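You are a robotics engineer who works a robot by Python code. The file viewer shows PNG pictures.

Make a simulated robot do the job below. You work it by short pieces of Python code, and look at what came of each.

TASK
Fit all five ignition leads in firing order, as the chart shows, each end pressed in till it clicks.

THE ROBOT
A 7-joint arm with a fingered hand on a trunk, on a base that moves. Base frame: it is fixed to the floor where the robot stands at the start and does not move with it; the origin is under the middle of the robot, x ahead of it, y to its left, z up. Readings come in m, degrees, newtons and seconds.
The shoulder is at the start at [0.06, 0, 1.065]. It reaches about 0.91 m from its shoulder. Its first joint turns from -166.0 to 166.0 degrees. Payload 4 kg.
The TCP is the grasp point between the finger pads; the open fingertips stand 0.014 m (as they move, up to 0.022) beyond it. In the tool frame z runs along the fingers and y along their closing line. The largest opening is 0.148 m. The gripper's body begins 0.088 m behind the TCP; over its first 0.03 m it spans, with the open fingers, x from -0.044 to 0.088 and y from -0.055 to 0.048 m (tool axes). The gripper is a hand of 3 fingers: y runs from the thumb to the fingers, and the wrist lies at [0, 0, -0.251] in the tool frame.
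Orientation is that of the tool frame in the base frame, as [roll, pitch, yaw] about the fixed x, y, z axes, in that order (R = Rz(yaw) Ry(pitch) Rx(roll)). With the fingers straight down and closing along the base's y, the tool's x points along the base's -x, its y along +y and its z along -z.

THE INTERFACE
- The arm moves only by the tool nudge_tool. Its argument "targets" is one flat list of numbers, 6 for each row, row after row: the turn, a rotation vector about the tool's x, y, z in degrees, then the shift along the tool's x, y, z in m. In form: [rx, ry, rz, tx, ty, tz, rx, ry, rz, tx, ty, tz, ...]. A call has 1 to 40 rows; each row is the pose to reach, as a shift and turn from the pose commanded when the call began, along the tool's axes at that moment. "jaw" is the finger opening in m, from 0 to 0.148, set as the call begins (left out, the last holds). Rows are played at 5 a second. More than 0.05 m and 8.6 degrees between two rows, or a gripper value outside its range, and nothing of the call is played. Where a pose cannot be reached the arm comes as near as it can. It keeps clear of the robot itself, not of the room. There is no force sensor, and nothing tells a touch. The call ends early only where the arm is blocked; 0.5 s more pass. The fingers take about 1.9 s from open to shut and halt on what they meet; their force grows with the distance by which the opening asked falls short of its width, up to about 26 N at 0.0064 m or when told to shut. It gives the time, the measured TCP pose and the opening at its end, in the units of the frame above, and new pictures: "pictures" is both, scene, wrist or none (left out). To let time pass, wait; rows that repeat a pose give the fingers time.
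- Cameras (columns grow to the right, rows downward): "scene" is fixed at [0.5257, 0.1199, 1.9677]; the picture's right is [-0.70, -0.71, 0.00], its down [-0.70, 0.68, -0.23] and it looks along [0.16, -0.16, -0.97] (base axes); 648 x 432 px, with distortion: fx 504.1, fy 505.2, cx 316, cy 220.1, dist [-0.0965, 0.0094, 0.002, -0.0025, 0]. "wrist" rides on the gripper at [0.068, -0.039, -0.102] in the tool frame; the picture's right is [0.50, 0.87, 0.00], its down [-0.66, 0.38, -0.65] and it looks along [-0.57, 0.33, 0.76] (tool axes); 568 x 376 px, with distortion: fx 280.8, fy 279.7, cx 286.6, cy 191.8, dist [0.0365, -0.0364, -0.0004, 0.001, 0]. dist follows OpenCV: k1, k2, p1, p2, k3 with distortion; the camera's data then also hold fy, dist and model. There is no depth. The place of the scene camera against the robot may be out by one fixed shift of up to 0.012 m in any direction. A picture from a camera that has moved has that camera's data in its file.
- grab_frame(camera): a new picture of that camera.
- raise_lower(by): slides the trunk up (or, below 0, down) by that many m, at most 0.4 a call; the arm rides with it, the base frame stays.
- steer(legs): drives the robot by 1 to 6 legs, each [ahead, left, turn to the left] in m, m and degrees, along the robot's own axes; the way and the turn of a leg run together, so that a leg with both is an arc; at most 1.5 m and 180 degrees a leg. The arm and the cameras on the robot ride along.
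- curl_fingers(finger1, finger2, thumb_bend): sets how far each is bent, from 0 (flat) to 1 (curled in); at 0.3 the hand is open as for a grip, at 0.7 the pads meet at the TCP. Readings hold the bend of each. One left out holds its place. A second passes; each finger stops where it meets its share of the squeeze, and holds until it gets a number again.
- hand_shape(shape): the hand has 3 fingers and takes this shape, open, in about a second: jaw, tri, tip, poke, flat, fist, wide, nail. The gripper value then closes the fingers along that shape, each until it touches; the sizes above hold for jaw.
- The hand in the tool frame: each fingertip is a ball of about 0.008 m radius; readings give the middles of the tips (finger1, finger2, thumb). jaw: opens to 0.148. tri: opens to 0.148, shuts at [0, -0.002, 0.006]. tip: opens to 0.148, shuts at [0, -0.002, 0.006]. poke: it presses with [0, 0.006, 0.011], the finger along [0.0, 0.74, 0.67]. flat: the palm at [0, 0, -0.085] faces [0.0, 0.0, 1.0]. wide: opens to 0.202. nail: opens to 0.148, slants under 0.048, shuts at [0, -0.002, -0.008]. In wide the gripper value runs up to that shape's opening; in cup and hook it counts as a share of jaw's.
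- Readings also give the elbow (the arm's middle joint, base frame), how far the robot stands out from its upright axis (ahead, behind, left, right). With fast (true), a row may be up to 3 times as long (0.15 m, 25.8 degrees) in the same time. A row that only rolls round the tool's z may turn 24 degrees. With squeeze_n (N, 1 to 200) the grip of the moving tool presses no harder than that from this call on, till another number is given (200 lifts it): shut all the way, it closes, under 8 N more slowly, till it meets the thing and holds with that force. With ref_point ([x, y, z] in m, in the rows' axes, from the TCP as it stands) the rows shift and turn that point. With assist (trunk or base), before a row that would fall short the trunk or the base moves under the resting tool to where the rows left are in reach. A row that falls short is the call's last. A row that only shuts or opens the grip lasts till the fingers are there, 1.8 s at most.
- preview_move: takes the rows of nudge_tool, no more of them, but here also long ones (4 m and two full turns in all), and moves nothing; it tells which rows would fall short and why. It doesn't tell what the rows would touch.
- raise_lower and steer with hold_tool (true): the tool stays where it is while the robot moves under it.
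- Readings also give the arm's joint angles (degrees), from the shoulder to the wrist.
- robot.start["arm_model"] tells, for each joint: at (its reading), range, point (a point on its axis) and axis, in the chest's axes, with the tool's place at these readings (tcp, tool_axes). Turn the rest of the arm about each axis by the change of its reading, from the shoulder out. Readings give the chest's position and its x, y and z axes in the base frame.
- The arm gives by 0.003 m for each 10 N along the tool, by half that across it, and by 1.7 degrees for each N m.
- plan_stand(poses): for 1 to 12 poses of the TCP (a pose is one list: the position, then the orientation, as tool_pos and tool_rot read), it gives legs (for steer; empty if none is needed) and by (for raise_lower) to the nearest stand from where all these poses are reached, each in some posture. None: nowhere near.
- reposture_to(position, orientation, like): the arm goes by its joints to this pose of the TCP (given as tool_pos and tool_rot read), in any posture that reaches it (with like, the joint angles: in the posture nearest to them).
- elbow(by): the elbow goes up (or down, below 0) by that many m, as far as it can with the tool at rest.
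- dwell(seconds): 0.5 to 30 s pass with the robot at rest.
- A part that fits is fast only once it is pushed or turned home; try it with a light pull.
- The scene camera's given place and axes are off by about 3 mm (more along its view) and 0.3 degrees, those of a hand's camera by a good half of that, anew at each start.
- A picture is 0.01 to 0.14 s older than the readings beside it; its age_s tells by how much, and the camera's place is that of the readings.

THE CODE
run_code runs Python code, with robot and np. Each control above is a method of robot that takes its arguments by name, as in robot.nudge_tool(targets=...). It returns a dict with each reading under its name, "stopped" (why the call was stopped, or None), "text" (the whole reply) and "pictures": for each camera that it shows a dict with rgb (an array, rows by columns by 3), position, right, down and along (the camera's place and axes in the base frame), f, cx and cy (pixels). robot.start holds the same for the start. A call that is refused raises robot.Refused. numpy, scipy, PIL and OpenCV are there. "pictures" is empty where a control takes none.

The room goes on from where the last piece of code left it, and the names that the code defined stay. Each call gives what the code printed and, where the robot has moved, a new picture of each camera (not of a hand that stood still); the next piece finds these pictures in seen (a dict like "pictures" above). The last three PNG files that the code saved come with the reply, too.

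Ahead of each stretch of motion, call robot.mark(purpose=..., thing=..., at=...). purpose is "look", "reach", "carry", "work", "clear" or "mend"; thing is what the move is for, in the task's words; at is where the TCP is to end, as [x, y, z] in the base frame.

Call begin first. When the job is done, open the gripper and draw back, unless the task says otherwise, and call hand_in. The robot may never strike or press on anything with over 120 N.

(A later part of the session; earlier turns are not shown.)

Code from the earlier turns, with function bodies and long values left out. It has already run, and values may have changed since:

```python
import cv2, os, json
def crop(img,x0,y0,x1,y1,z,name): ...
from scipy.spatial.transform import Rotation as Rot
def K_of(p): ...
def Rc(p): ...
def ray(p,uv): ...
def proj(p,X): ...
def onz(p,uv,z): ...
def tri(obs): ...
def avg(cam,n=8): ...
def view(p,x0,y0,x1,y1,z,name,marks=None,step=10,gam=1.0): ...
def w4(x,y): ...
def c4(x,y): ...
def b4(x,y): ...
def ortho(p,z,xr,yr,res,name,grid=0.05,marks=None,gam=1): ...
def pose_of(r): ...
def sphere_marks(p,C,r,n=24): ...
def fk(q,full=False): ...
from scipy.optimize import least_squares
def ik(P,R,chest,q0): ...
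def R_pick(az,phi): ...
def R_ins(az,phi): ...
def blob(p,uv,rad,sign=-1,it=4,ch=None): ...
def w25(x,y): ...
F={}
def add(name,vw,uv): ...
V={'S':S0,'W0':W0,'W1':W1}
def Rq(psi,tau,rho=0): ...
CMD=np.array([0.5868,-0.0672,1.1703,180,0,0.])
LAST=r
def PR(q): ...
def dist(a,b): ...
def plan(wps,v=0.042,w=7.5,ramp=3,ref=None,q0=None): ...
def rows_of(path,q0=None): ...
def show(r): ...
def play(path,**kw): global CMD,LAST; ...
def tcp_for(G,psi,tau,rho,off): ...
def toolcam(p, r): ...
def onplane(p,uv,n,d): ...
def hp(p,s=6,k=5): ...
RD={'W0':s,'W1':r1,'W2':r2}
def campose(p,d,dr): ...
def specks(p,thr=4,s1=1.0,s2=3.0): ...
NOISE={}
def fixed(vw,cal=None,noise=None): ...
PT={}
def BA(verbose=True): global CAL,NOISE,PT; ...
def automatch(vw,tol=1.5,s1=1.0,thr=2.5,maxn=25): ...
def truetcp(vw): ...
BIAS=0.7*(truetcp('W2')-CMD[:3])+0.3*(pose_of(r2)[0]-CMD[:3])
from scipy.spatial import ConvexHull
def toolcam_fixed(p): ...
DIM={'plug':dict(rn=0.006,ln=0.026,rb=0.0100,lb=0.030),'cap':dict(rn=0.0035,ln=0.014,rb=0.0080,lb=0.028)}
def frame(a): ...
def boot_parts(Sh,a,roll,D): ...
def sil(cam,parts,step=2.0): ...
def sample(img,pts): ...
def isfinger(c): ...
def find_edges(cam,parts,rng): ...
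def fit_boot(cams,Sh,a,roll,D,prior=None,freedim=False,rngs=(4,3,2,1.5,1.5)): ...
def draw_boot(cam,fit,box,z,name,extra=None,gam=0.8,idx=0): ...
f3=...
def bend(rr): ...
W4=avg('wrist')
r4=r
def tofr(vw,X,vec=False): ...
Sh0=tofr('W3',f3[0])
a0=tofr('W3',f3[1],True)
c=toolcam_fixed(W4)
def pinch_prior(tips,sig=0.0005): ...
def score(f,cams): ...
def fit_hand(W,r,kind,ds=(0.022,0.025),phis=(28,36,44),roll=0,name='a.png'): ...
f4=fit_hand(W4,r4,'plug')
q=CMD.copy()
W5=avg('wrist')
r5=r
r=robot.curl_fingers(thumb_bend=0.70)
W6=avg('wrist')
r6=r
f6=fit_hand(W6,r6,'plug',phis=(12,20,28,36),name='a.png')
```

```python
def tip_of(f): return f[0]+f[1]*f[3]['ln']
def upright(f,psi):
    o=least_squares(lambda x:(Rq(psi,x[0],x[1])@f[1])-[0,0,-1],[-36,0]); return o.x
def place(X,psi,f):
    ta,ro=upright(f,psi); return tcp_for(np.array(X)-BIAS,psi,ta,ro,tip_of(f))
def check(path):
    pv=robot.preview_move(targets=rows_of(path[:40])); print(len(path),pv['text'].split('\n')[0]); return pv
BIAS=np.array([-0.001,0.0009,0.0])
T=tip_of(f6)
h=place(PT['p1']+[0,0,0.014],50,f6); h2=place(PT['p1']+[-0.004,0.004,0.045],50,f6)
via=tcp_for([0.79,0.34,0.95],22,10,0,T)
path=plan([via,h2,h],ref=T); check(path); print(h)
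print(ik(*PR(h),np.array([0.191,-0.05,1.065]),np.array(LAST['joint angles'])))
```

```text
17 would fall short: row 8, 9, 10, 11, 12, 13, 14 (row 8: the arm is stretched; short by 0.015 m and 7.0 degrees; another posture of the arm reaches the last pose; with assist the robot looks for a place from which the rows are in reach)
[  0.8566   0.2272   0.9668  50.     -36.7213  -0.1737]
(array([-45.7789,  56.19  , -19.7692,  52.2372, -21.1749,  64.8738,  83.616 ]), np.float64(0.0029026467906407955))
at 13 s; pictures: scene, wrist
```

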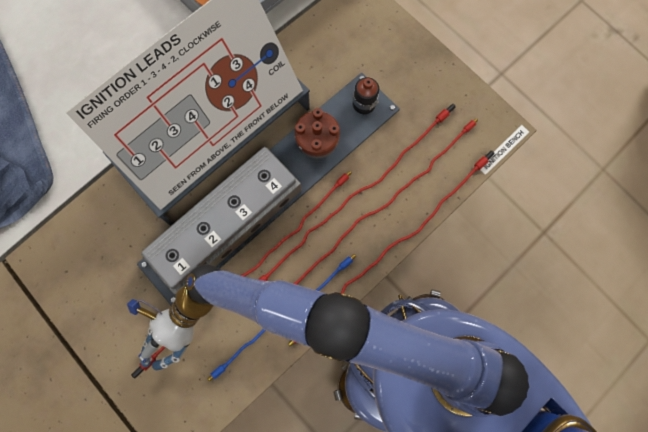

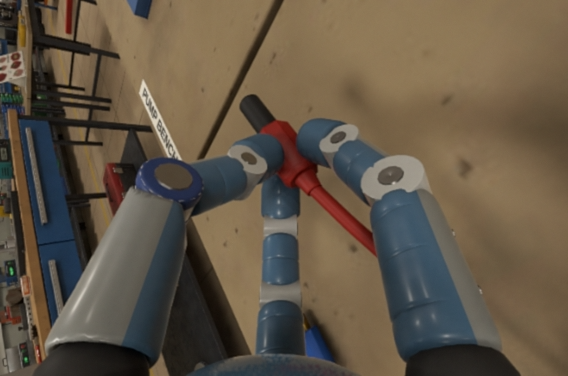

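```python
SH=np.array([0.251,-0.05,1.065])
def wristd(path): return np.round([np.linalg.norm(np.array(q[:3])+Rq(*q[3:6])@[0,0,-0.251]-SH) for q in path],3)
h=place(PT['p1']+[0,0,0.014],65,f6); h2=place(PT['p1']+[-0.012,0.0,0.036],65,f6)
via=tcp_for([0.745,0.30,0.925],28,15,0,T)
path=plan([via,h2,h],ref=T); pv=check(path); print(wristd(path))
print(np.array([q[:3]+Rq(*q[3:6])@T for q in path]))
if 'every row' in pv['text']:
    robot.mark(purpose='carry',thing='plug boot of ignition lead 1',at=list(h[:3]))
    r=play(path)
    W7=avg('wrist'); S7=avg('scene'); r7=r
    f7=fit_hand(W7,r7,'plug',phis=(28,36),name='a.png')
    view(W7,0,0,568,376,2.5,'b.png',step=20)
```

```text
18 every row is in reach
[0.553 0.56  0.572 0.585 0.598 0.608 0.616 0.62  0.624 0.624 0.622 0.616 0.607 0.596 0.583 0.574 0.584 0.586]
[[0.741  0.445  0.8654]
 [0.7411 0.4255 0.8744]
 [0.7414 0.3973 0.8875]
 [0.7419 0.371  0.8995]
 [0.7426 0.347  0.9099]
 [0.7434 0.3258 0.9181]
 [0.7444 0.3081 0.9234]
 [0.7459 0.2941 0.9258]
 [0.7499 0.2825 0.9273]
 [0.756  0.272  0.9285]
 [0.7637 0.2624 0.9296]
 [0.7728 0.2533 0.9305]
 [0.7836 0.2447 0.9314]
 [0.7965 0.2364 0.9322]
 [0.8126 0.2285 0.9329]
 [0.8377 0.221  0.9335]
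 [0.8607 0.2194 0.9241]
 [0.8663 0.2194 0.9117]]
t 17.0 stopped None pos [0.8539 0.2222 0.9662] err mm [-1.1 -2.3 -0.6] rot err [ 0.08 -0.12 -0.2 ] open 0.0085 bend [0.63, 0.63, 0.7] 
 tips [[0.0155, 0.0079, 0.0111], [-0.0164, 0.0066, 0.0107], [0.0003, -0.0101, 0.0072]] 
 q [-56.2, 51.3, -38.1, 69.5, -3.4, 45.9, 62.5] chest [0.1917, -0.0482, 1.0639]
score 71.4 shoulder [ 0.0039 -0.0108  0.0273] axis [ 0.1694 -0.7585  0.6292] phi 50.3 side 9.8 roll 1.9 pinch->shoulder 24.7 off [0.1 0.7 0.8] sd [0.24 0.08 0.56 0.17 0.25]
at 18 s; pictures: scene, wrist, a.png, b.png
```

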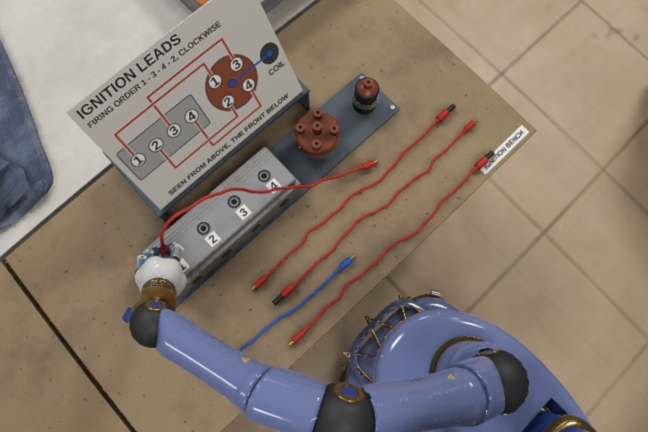

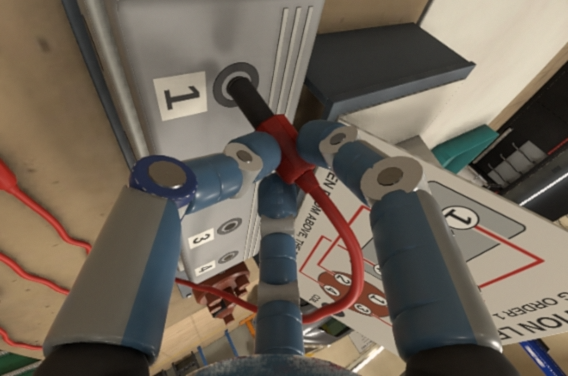

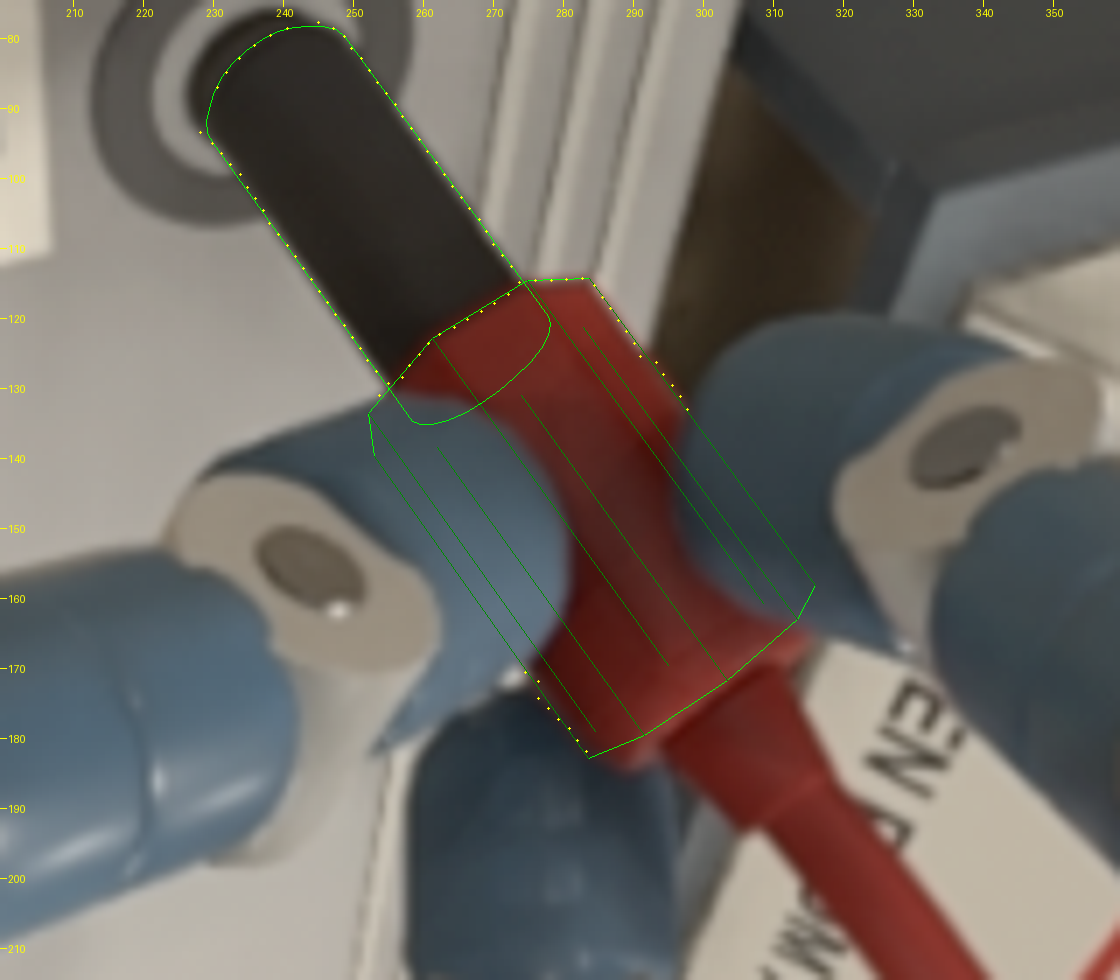

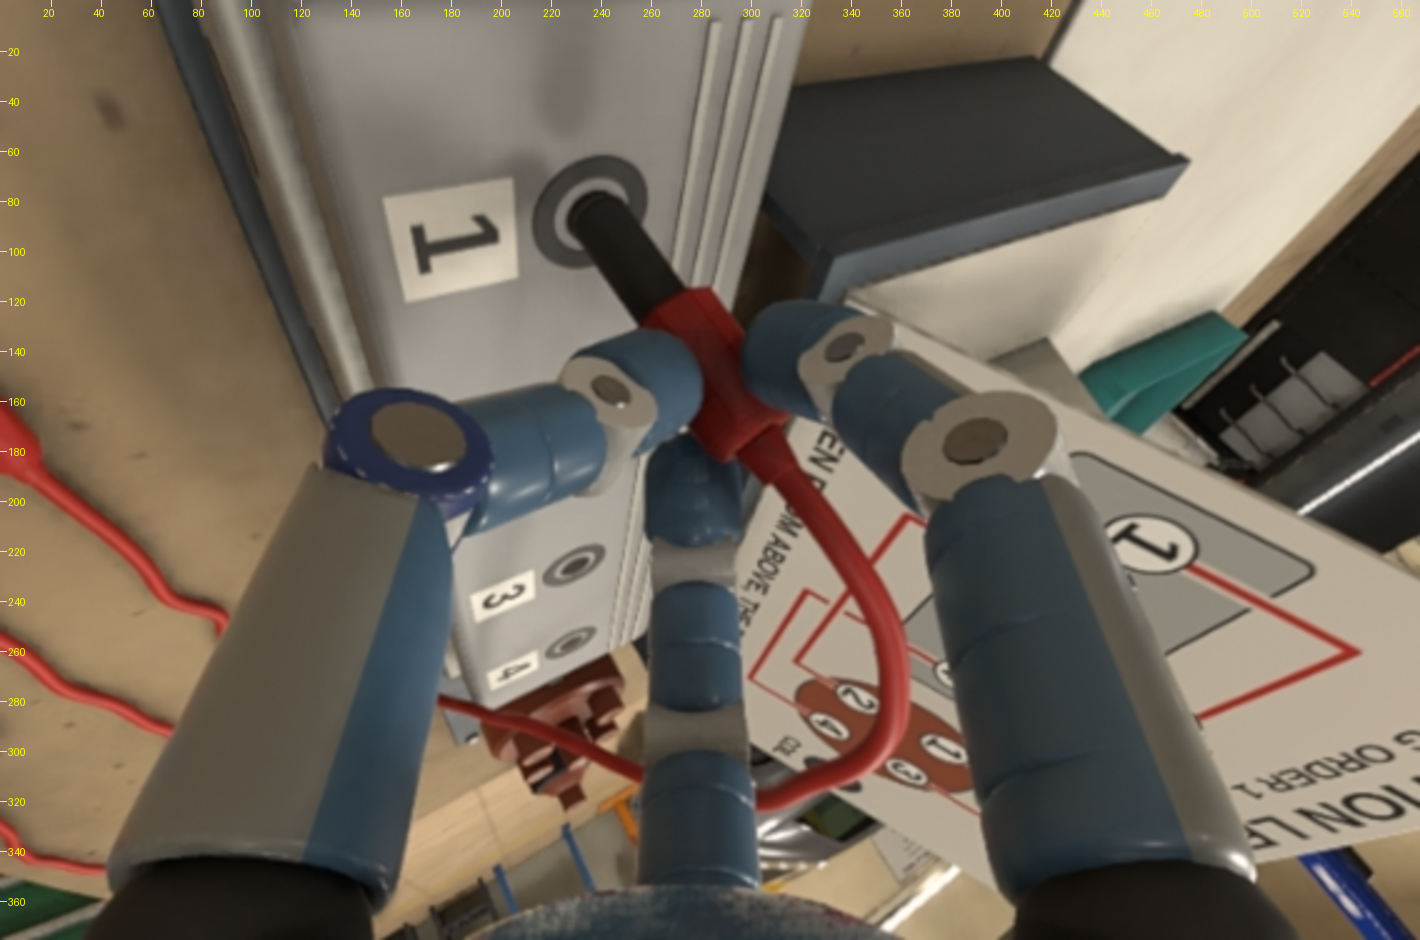

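```python
def fit_ring(cam,C,rad,freer=True,rngs=(6,3,2),thr=10,excl=None,pol=None):
    """horizontal circle of known height; gives centre"""
    img=cam['rgb'].astype(np.float32); x=np.r_[C[:2],rad]; t=np.linspace(0,2*np.pi,90,endpoint=False); U=np.c_[np.cos(t),np.sin(t),0*t]
    pts=lambda x:np.r_[x[:2],C[2]]+x[2]*U
    for rng in rngs:
        uv=proj(cam,pts(x)); tg=np.roll(uv,-1,0)-np.roll(uv,1,0); n=np.c_[tg[:,1],-tg[:,0]]; n/=np.linalg.norm(n,axis=1)[:,None]
        n*=np.sign(((uv-uv.mean(0))*n).sum(1))[:,None]
        ss=np.arange(-rng-1,rng+1.01,0.25); I=[];Y=[]
        for i in range(len(t)):
            pr=sample(img,[uv[i]+np.outer(ss,n[i])])[0]; dg=pr[4:]-pr[:-4]
            g=np.linalg.norm(dg,axis=1) if pol is None else pol*dg.sum(1)/1.7
            sm=ss[2:-2]; m=(g*np.exp(-(sm/(1.5*rng))**2)).argmax()
            if m<2 or m>len(g)-3 or g[m]<thr: continue
            ww=np.clip(g[m-2:m+3]-0.7*g[m],0,None); y=uv[i]+n[i]*(ww*sm[m-2:m+3]).sum()/ww.sum()
            if excl is not None and any(cv2.pointPolygonTest(h,(float(y[0]),float(y[1])),True)>-2 for h in excl): continue
            I.append(i);Y.append(y)
        Y=np.array(Y)
        def res(x):
            e=((proj(cam,pts(x))[I]-Y)*n[I]).sum(1)/0.4; return np.r_[e/(1+e**2)**.25,(x[2]-rad)/(0.002 if freer else 1e-6)]
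        x=least_squares(res,x,x_scale=0.001).x
    return np.r_[x[:2],C[2]],x[2],Y
def hulls(cam,f): return [proj(cam,p)[ConvexHull(proj(cam,p)).vertices].astype(np.float32) for p in boot_parts(*f[:4])]
V['W7']=W7;RD['W7']=r7
c=fixed('W7'); ex=hulls(toolcam_fixed(W7),f7); mk=[]
for n in('p1','p3','p4'):
    C,rad,Y=fit_ring(c,PT[n],0.0142,excl=ex,pol=1,rngs=(5,3,2) if n=='p1' else (2,1.5,1)); print(n,C,C-PT[n],rad,len(Y)); add(n,'W7',proj(c,C)); mk+=list(Y)
view(W7,190,40,290,290,4,'a.png',marks=mk)
print(automatch('W7',3.0,1.5,1.5)); BA()
def boot_world(vw,f):
    R=pose_of(RD[vw])[1]; R=Rot.from_rotvec(NOISE.get(vw,np.zeros(6))[3:]).as_matrix()@R; P=truetcp(vw)
    return P+R@tip_of(f),R@f[1]
tp,ax=boot_world('W7',f7); print('tip',tp,tp-PT['p1'],'axis',ax,truetcp('W7')-CMD[:3])
view(S7,120,130,400,330,4,'b.png')
```

```text
p1 [0.8634 0.2204 0.8977] [-0.0019  0.0001  0.    ] 0.01480181252620855 72
p3 [0.8578 0.0465 0.8977] [-0.0017  0.0019  0.    ] 0.014796889620087812 90
p4 [ 0.855  -0.0403  0.8976] [-0.0011  0.0031  0.    ] 0.01475410256839953 90
4
{'sd': array([-1.9,  0.3, -4.7]), 'sr': array([ 0.5, -0. , -2.3]), 'wd': array([ 0.4,  1.6, -1.4]), 'wr': array([-2.4, -0.7, -3.2]), 'zb': np.float64(801.2)} cost 30.675187086329395
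S 54 rms 0.11 [0. 0. 0. 0. 0. 0.] []
W0 37 rms 0.11 [ 0.   0.4 -0.4  0.5  0.1  0.3] []
W1 32 rms 0.12 [-0.4 -0.2  0.4 -0.2 -0.   0.8] []
W2 18 rms 0.07 [-0.1 -0.3 -0.5  0.  -0.3 -0.1] []
W3 7 rms 0.08 [-0.3 -0.5  0.  -0.2 -0.1  0.2] []
W7 7 rms 0.57 [ 0.8  0.5  0.5 -0.1 -0.2 -0.7] [('sa42', array([-2.1,  0. ]))]
p1 [0.8649 0.2201 0.8973]
p2 [0.8621 0.1325 0.8973]
p3 [0.8591 0.0446 0.8973]
p4 [ 0.8561 -0.0434  0.8973]
t1 [ 0.8787 -0.1777  0.9118]
t4 [ 0.8233 -0.2302  0.9118]
t2 [ 0.8249 -0.1761  0.9118]
tc [ 0.8508 -0.2036  0.9239]
tip [0.8584 0.2313 0.912 ] [-0.0064  0.0113  0.0147] axis [-0.1339  0.2559 -0.9574] [-0.0015 -0.0006  0.    ]
at 18 s; pictures: a.png, b.png
```

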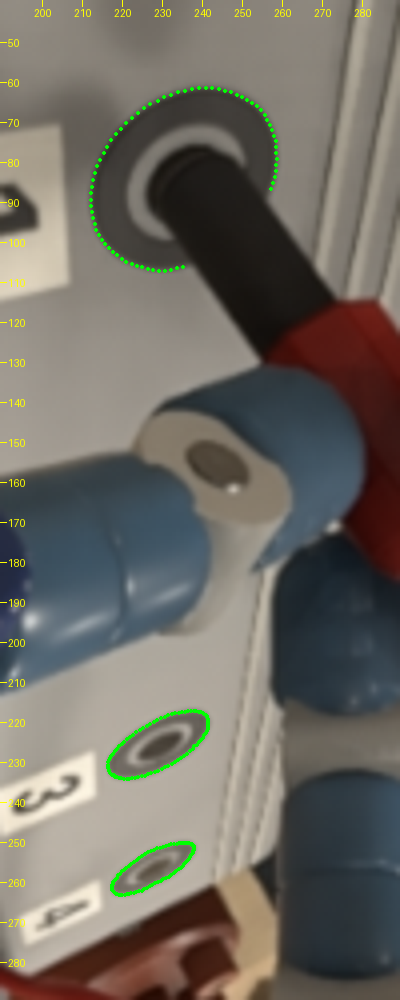

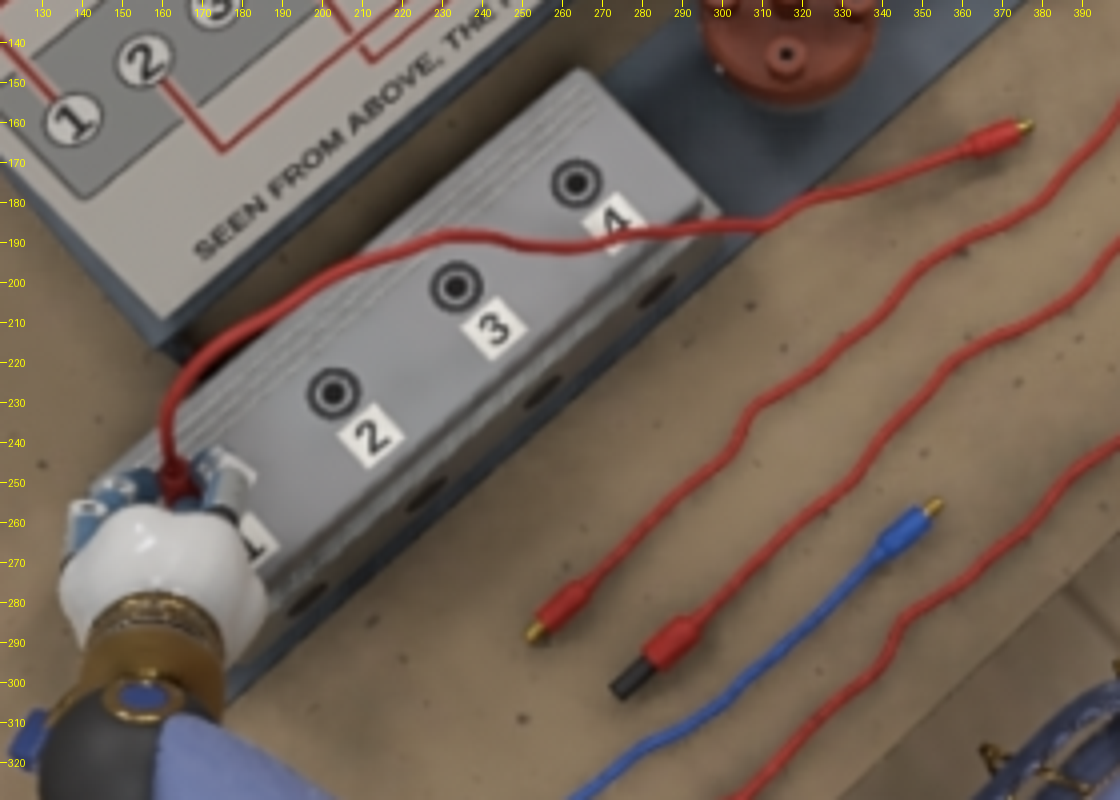

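```python
del F['sa42']['W7']; BA(False)
def q_from(P,R):
    x=R[:,0]; o=least_squares(lambda a:Rot.from_matrix(Rq(*a)@R.T).as_rotvec(),CMD[3:6]); return np.r_[P,o.x]
def correct(vw,f,target,gain=1.0,axis=(0,0,-1)):
    """commanded pose that puts the held boot's tip at target, its axis turned toward axis"""
    tp,ax=boot_world(vw,f); rv=np.cross(ax,axis); ang=np.arcsin(np.linalg.norm(rv)); rv=rv/np.linalg.norm(rv)*ang*gain
    Pc,Rc_=PR(CMD); T=tip_of(f); Rn=Rot.from_rotvec(rv).as_matrix()@Rc_
    return q_from(Pc+Rc_@T+(np.array(target)-tp)-Rn@T,Rn)
q=correct('W7',f7,PT['p1']+[0.001,-0.002,0.005],gain=1.1); print(q)
path=plan([q],ref=tip_of(f7),v=0.015,w=5,ramp=2); pv=check(path)
if 'every row' in pv['text']:
    r=play(path)
    W8=avg('wrist'); r8=r; V['W8']=W8;RD['W8']=r8
    f8=fit_hand(W8,r8,'plug',phis=(44,52),name='a.png')
    view(W8,0,0,568,376,2.5,'b.png',step=20)
```

```text
[  0.8543   0.2267   0.9555  63.5965 -51.5719  10.9084]
5 every row is in reach
t 19.5 stopped None pos [0.8531 0.2278 0.9558] err mm [-1.2  1.1  0.3] rot err [-0.   -0.03  0.01] open 0.0085 bend [0.63, 0.63, 0.7] 
 tips [[0.0155, 0.0079, 0.0111], [-0.0164, 0.0066, 0.0107], [0.0003, -0.0101, 0.0072]] 
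 q [-65.6, 62.0, -48.3, 67.3, -12.9, 48.4, 71.8] chest [0.1918, -0.0482, 1.0639]
score 79.5 shoulder [ 0.0043 -0.011   0.0274] axis [ 0.1979 -0.7726  0.6032] phi 52.0 side 11.4 roll 1.0 pinch->shoulder 25.0 off [-0.2  1.1  1.4] sd [0.24 0.08 0.56 0.16 0.24]
at 20 s; pictures: scene, wrist, a.png, b.png
```

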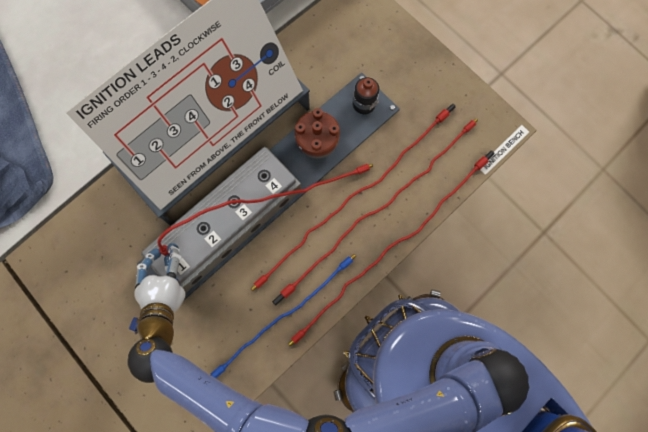

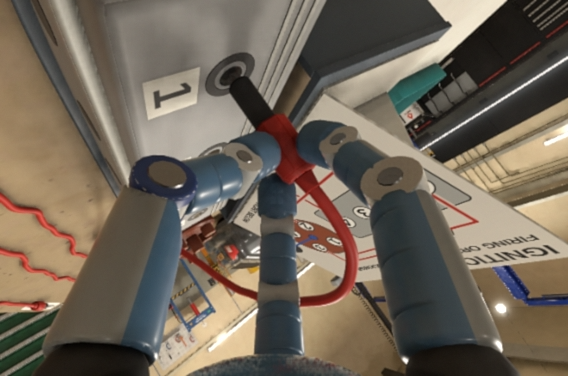

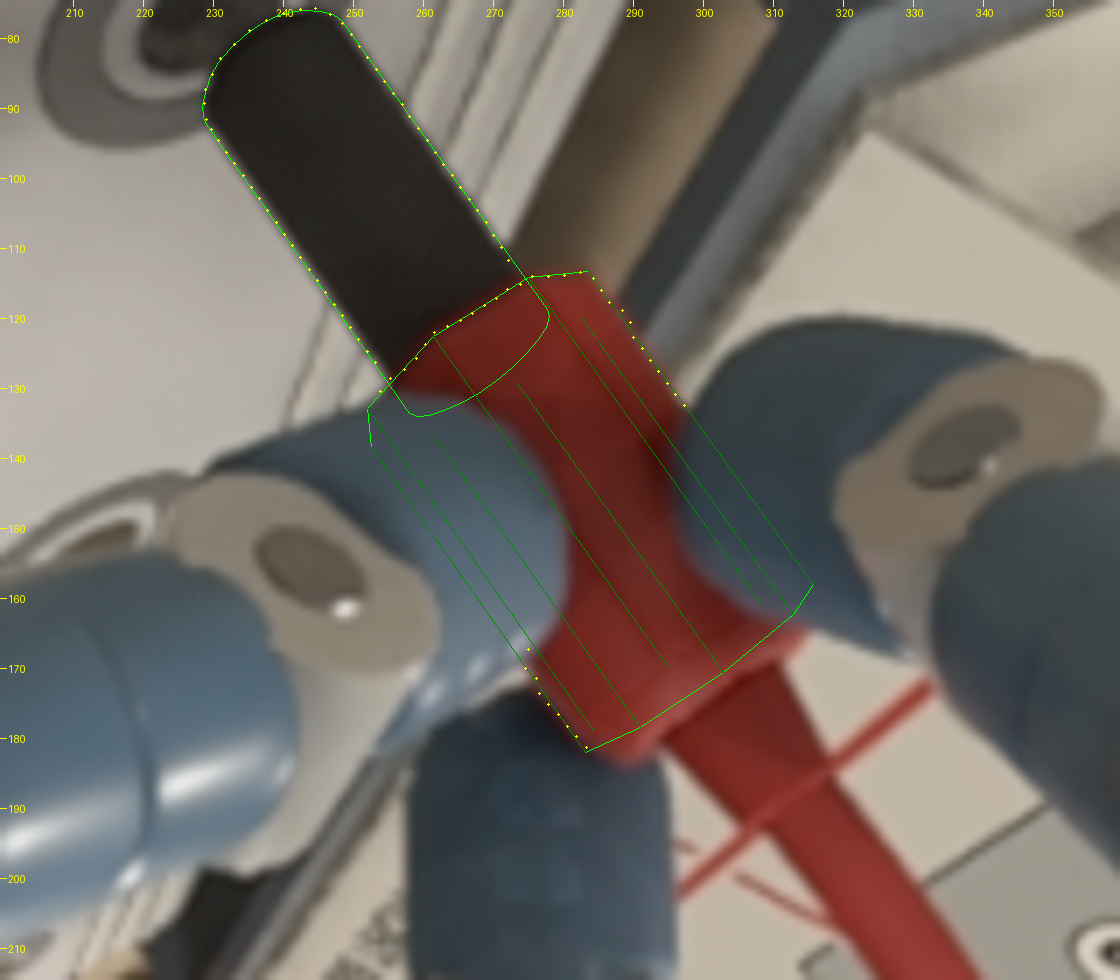

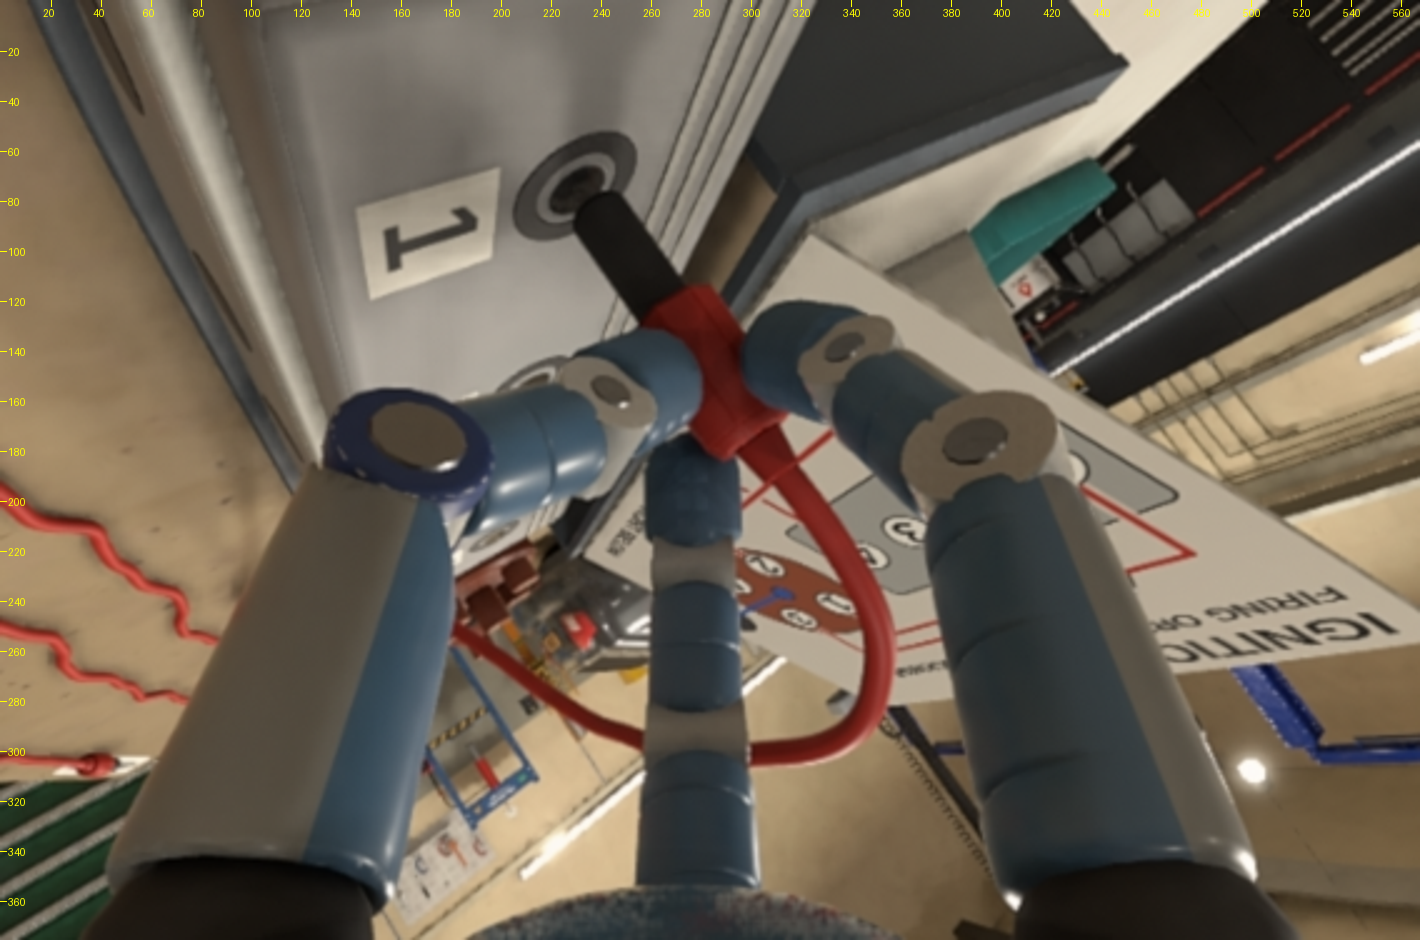

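```python
RING={'p':0.0148,'t':0.0105,'c':0.0105}
def rel(vw,f,n,rad=None,rngs=(5,3,2),name=None,pol=1,freer=True):
    c=fixed(vw); ex=hulls(toolcam_fixed(V[vw]),f); r0=rad or RING[n[0]]
    C,rd,Y=fit_ring(c,PT[n],r0,excl=ex,pol=pol,rngs=rngs,freer=freer)
    C2=c['position']+(C-c['position'])*r0/rd
    tp,ax=boot_world(vw,f)
    print(n,'ring n',len(Y),'rad',round(rd*1000,2),'tip-socket mm: by height',np.round((tp-C)*1000,1),'by size',np.round((tp-C2)*1000,1),'by map',np.round((tp-PT[n])*1000,1),'axis',ax)
    if name:
        u=proj(c,C).astype(int); view(V[vw],u[0]-60,max(u[1]-50,0),u[0]+80,u[1]+90,7,name,marks=list(Y)+[proj(c,C),proj(c,tp)],gam=0.7)
    return tp,ax,C,C2
o=rel('W8',f8,'p1',name='a.png')
```

```text
p1 ring n 74 rad 14.83 tip-socket mm: by height [ 1.9 -1.   5. ] by size [ 2.1 -1.3  4.8] by map [1.9 0.7 5. ] axis [-0.0025  0.0112 -0.9999]
at 20 s; pictures: a.png
```

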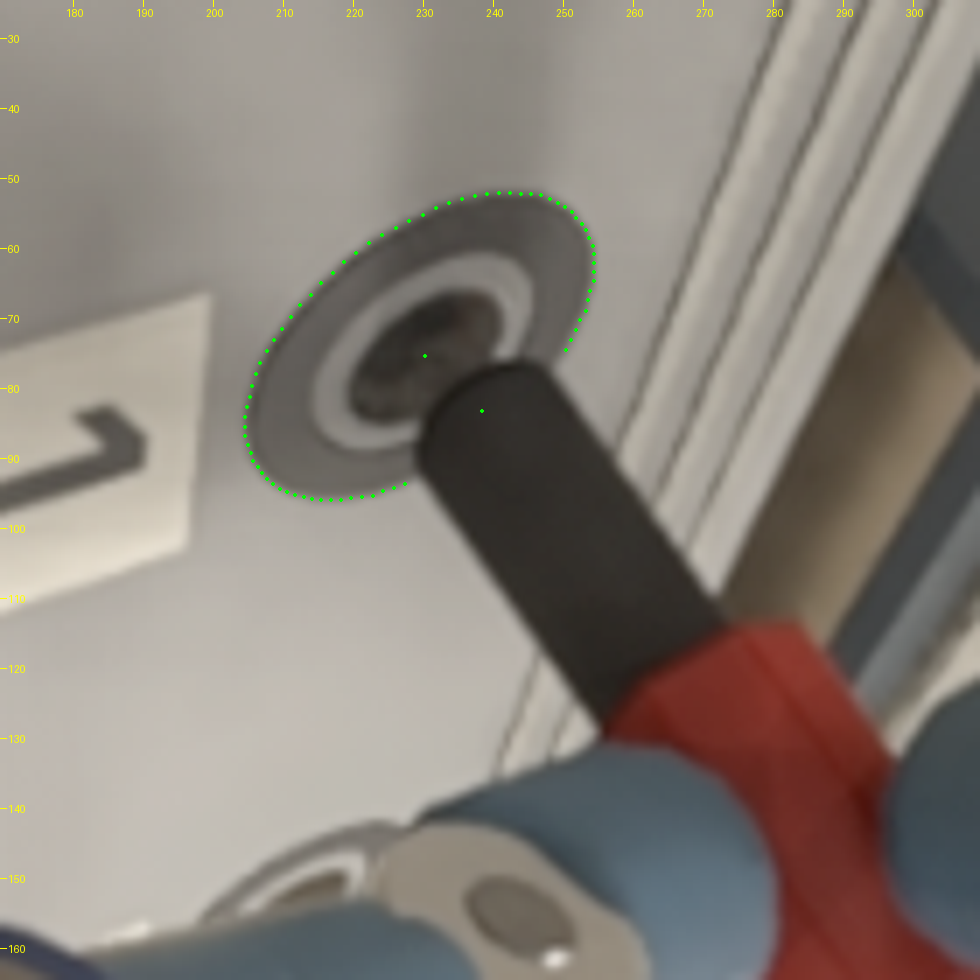

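```python
robot.mark(purpose='work',thing='plug boot of lead 1 into plug 1',at=list(CMD[:3]+[-0.002,0.0011,-0.033]))
q0=CMD.copy(); q0[:3]+=[-0.002,0.0011,0]
path=[q0+[0,0,dz,0,0,0] for dz in(-0.002,-0.005,-0.009,-0.013,-0.017)]
r=play(path)
def look(tag,kind,phis,**k):
    W=avg('wrist',6); V[tag]=W; RD[tag]=LAST; return fit_hand(W,LAST,kind,phis=phis,**k)
f9=look('W9','plug',(44,52),name='b.png')
o=rel('W9',f9,'p1',name='a.png')
```

```text
t 21.1 stopped None pos [0.8525 0.2286 0.939 ] err mm [0.2 0.8 0.5] rot err [-0.   -0.03  0.01] open 0.0068 bend [0.63, 0.63, 0.72] 
 tips [[0.0152, 0.0104, 0.0107], [-0.0152, 0.0065, 0.0107], [-0.0009, -0.0047, 0.0052]] 
 q [-65.9, 63.5, -48.2, 68.0, -12.8, 47.2, 73.2] chest [0.1915, -0.0482, 1.0639]
score 23.7 shoulder [-0.0006 -0.0066  0.0311] axis [-0.0389 -0.642   0.7657] phi 40.0 side -2.2 roll 8.1 pinch->shoulder 25.3 off [0.4 1.2 1. ] sd [0.41 0.12 0.79 0.19 0.21]
p1 ring n 73 rad 15.1 tip-socket mm: by height [  3.9 -13.3  -6.7] by size [  5.4 -15.7  -8. ] by map [  5.1 -12.6  -6.7] axis [ 0.081  -0.2895 -0.9537]
at 21 s; pictures: scene, wrist, b.png, a.png
```

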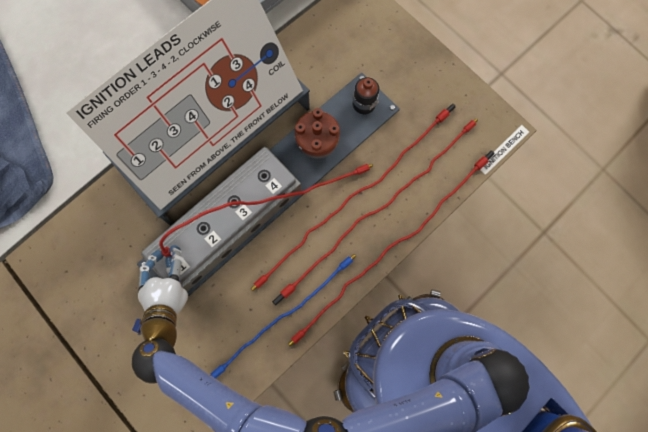

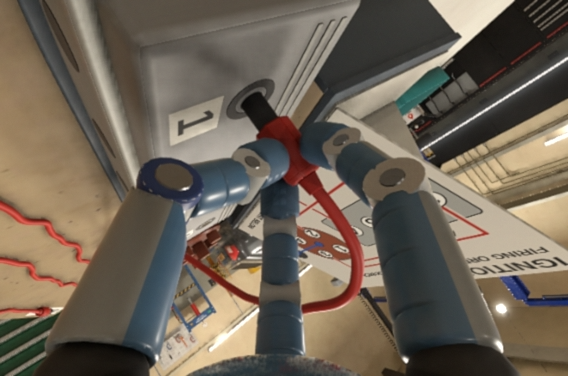

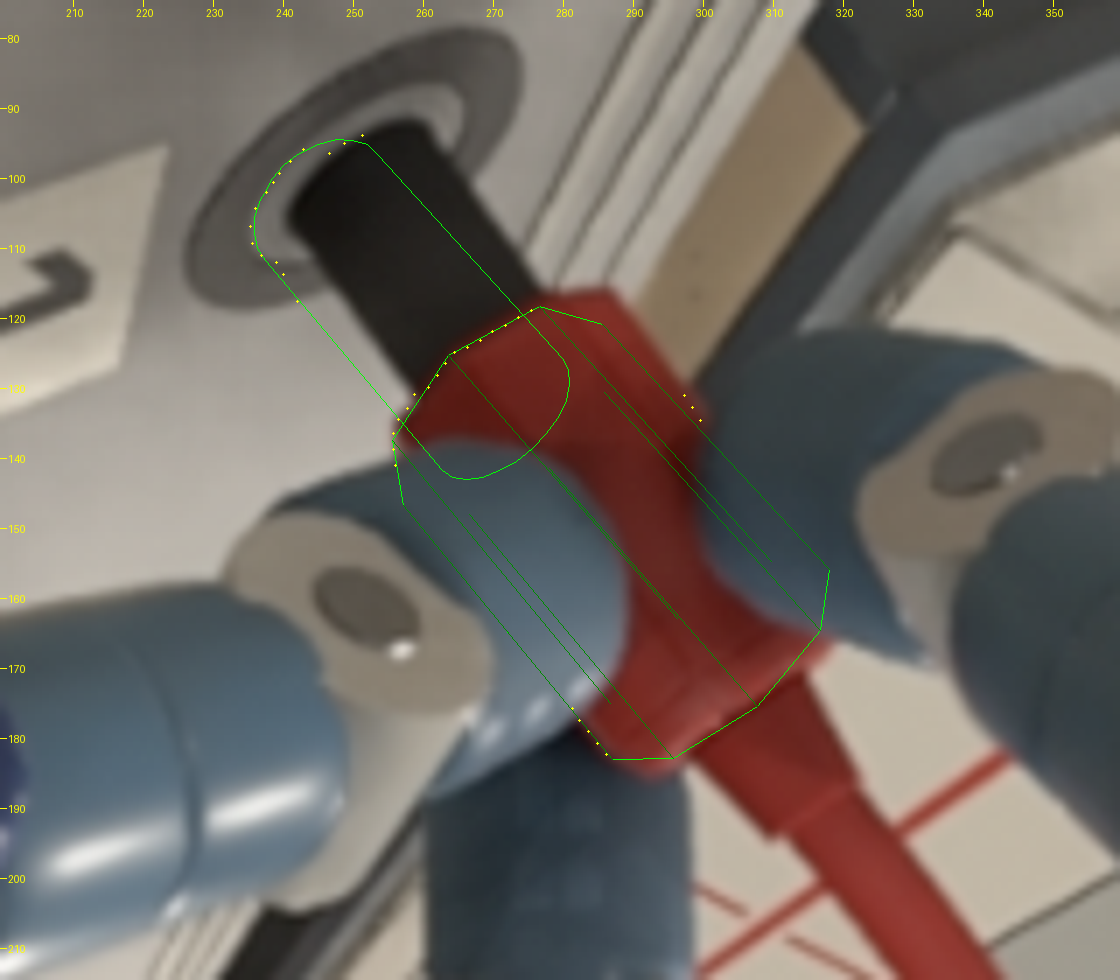

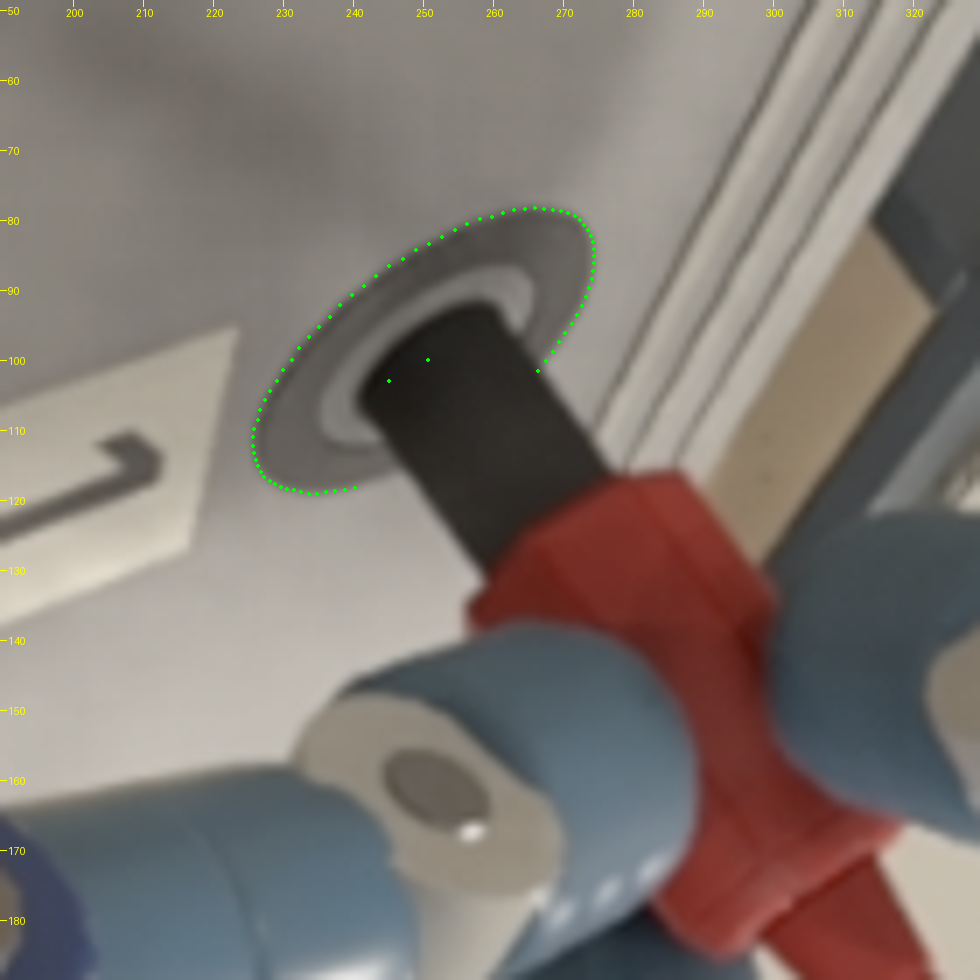

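```python
def seat(vw,n,kind,gaps,roll=0,name='a.png',fprev=None,rad=None,pol=1,C=None):
    """boot standing in socket n: gap between shoulder and mouth, tilt"""
    c=fixed(vw); r0=rad or RING[n[0]]
    if C is None:
        Cc,rd,Y=fit_ring(c,PT[n],r0,pol=pol,rngs=(5,3,2),excl=hulls(toolcam_fixed(V[vw]),fprev) if fprev is not None else None)
        C=c['position']+(Cc-c['position'])*(0.5+0.5*r0/rd)
    best=None; D0=DIM[kind]; R=pose_of(RD[vw])[1]
    a,e1,e2=frame(np.array([0,0,-1.])); xr=R[:,0]; roll0=np.degrees(np.arctan2(xr@e2,xr@e1))+roll
    def un(x):
        aa=np.array([x[1]*30,x[2]*30,-1.]);aa/=np.linalg.norm(aa); D=dict(D0); D['ln']=max(x[0],0.0012)+0.0007
        return C+[x[4],x[5],0]-aa*x[0],aa,x[3]*1000,D
    for g in gaps:
        x=np.array([g,0,0,roll0/1000,0,0.]); x00=x.copy()
        try:
            for rng in (4,3,2,1.5):
                E=find_edges(c,boot_parts(*un(x)),rng)
                def res(x):
                    uv=[proj(c,p) for p in boot_parts(*un(x))]
                    e=np.array([np.sqrt(w)*(uv[k][i]*(1-t)+uv[k][j]*t-y)@nn for k,i,j,t,nn,y,w in E])/0.5
                    return np.r_[e/(1+e**2)**.25,x[1:3]/0.002,(x[3]-x00[3])/0.01,x[4:]/0.0004]
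                x=least_squares(res,x,x_scale=0.001).x
        except Exception as ex: continue
        f=(*un(x),[E]); sc=score(f,[c])
        if best is None or sc>best[0]: best=(sc,x,f)
    sc,x,f=best
    t=np.array(RD[vw]['fingertips']); Pw=truetcp(vw); M=Pw+R@((t[0]+t[1])/2)
    print('gap mm',round(x[0]*1000,1),'axis',f[1],'off',np.round(x[4:]*1000,1),'score',round(sc,1),'pinch-mouth',np.round((M-C)*1000,1),'C-map',np.round((C-PT[n])*1000,1))
    u=proj(c,C).astype(int)
    if name: draw_boot(c,f,(u[0]-55,max(u[1]-40,0),u[0]+95,u[1]+100),7,name,gam=0.7)
    return x[0],f,C
o=seat('W9','p1','plug',(0.016,0.019,0.022),fprev=f8)
```

```text
gap mm 18.1 axis [-0.025   0.0329 -0.9991] off [ 0.1 -0.1] score 63.4 pinch-mouth [-1.2  1.1 43. ] C-map [0.4 1.9 0.6]
at 21 s; pictures: a.png
```

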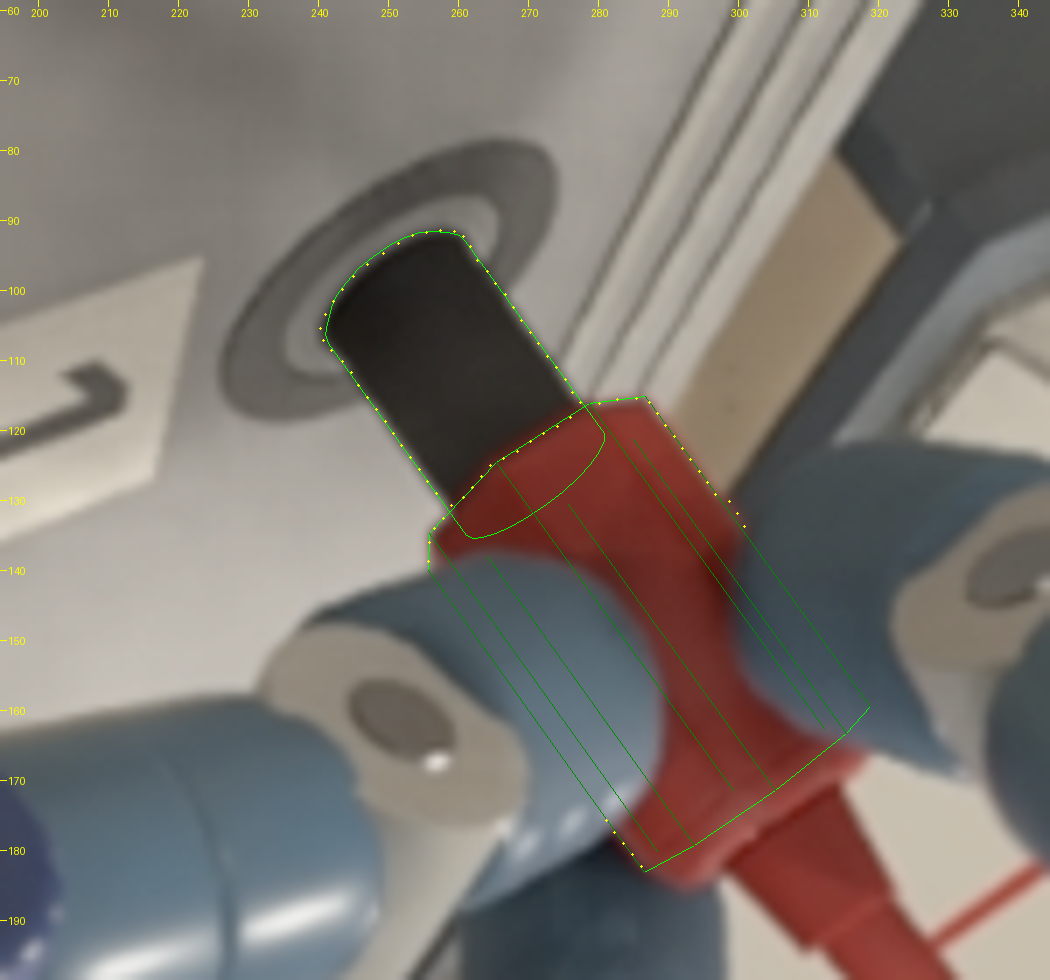

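```python
q0=CMD.copy()
r=play([q0+[0,0,dz,0,0,0] for dz in(-0.003,-0.007,-0.010,-0.012)])
def snap(tag,n=6):
    V[tag]=avg('wrist',n); RD[tag]=LAST; return V[tag]
snap('W10')
o=seat('W10','p1','plug',(0.005,0.008,0.012,0.016),fprev=f8)
```

```text
t 22.4 stopped None pos [0.8511 0.2285 0.9311] err mm [-1.2  0.7  4.6] rot err [-0.14 -0.29 -0.13] open 0.0114 bend [0.63, 0.62, 0.7] 
 tips [[0.0146, 0.0096, 0.011], [-0.016, 0.008, 0.0109], [-0.0001, -0.0111, 0.0072]] 
 q [-66.0, 64.6, -48.3, 68.1, -12.8, 46.4, 74.2] chest [0.1903, -0.0491, 1.0647]
gap mm 9.6 axis [-0.0349  0.06   -0.9976] off [ 0.2 -0.1] score 44.0 pinch-mouth [-1.9  0.7 33.8] C-map [0.5 0.1 0.5]
at 22 s; pictures: scene, wrist, a.png
```

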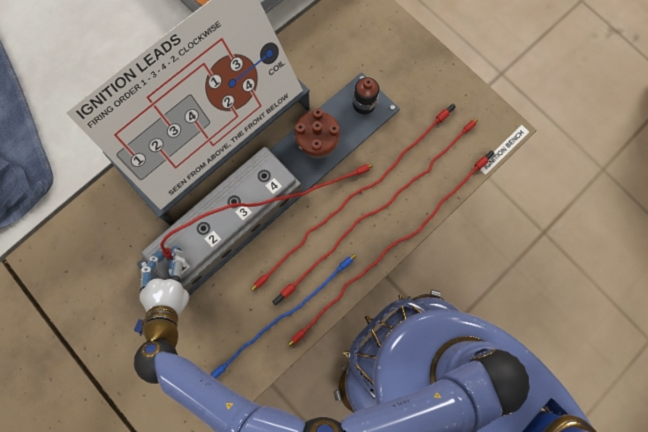

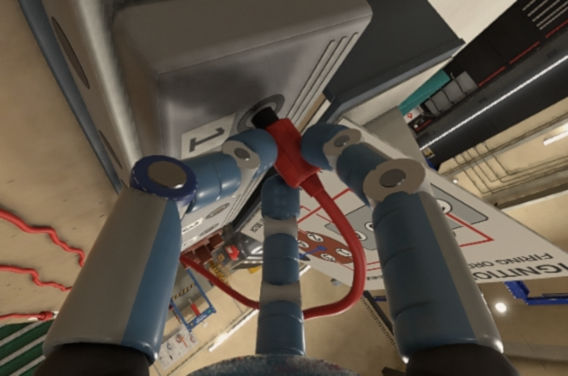

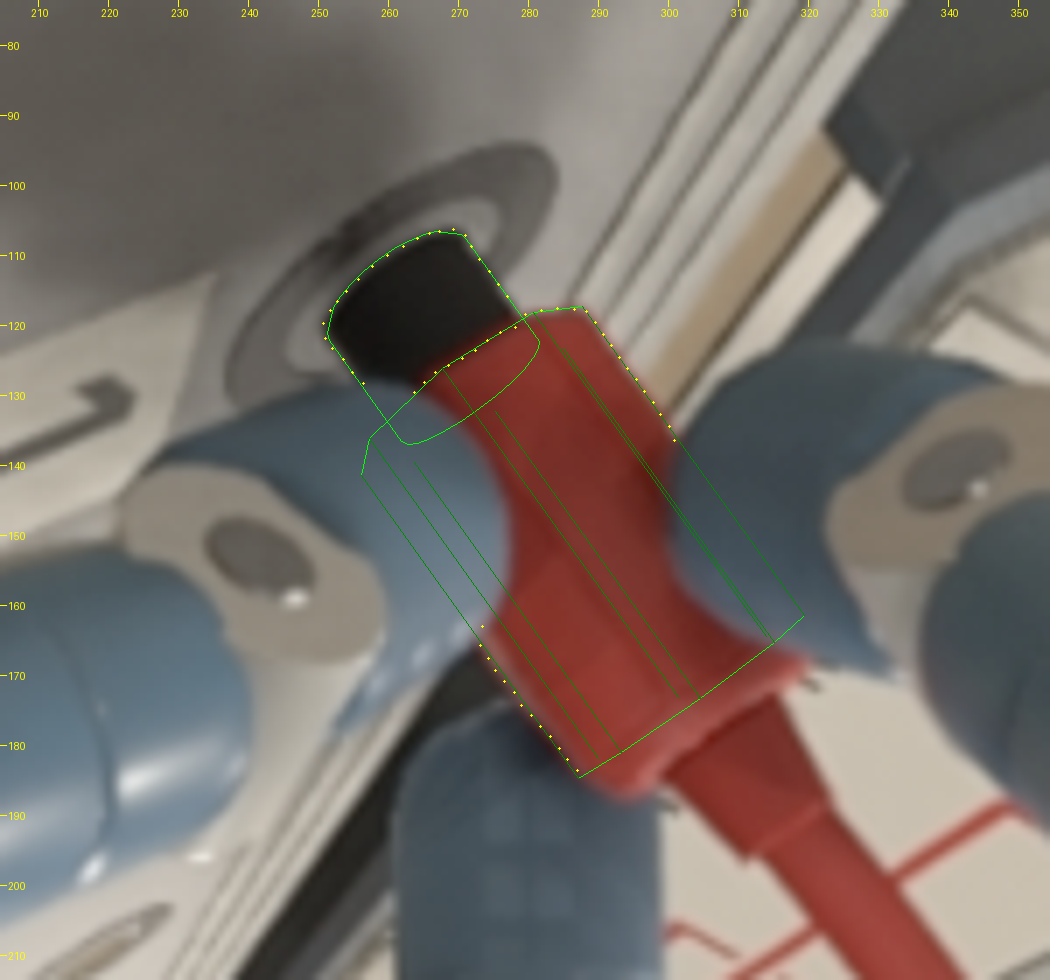

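```python
for vw,cz in (('W8',0),('W9',-0.017),('W10',-0.029)):
    P=truetcp(vw);R=pose_of(RD[vw])[1]; t=np.array(RD[vw]['fingertips'])
    cm=CMD[:3]+[0,0,cz+0.029]+([0.002,-0.0011,0] if vw=='W8' else [0,0,0])
    fkp=fk(RD[vw]['joint angles'])[0]+np.array(RD[vw]['chest position'])
    print(vw,'cam-cmd',np.round((P-cm)*1000,1),'read-cmd',np.round((pose_of(RD[vw])[0]-cm)*1000,1),'fk-cmd',np.round((fkp-cm)*1000,1))
    print(np.round((P+t@R.T-PT['p1'])*1000,1))
print(LAST['elbow'],R)
view(V['W10'],100,40,420,260,4,'a.png',gam=0.7)
S10=avg('scene'); view(S10,120,210,220,350,7,'b.png')
```

```text
W8 cam-cmd [-0.4  0.8  0.5] read-cmd [-1.2  1.1  0.3] fk-cmd [-0.   1.2 -0.5]
[[  8.   15.   55.1]
 [ -7.  -12.7  60.4]
 [-12.4   5.9  46.5]]
W9 cam-cmd [-0.5  1.3  2.4] read-cmd [0.2 0.8 0.5] fk-cmd [-0.1  0.3 -0.5]
[[  7.   16.1  42.2]
 [ -8.7 -10.1  45. ]
 [-13.    6.6  37. ]]
W10 cam-cmd [-1.1 -0.1  4.7] read-cmd [-1.2  0.7  4.6] fk-cmd [-0.6 -0.3  3.1]
[[  5.9  14.1  32. ]
 [ -8.6 -12.5  36.6]
 [-15.8   5.9  21.1]]
[0.4016, 0.2273, 1.1838] [[ 0.4397  0.6184  0.6514]
 [ 0.878  -0.1432 -0.4567]
 [-0.1891  0.7727 -0.6059]]
at 22 s; pictures: a.png, b.png
```

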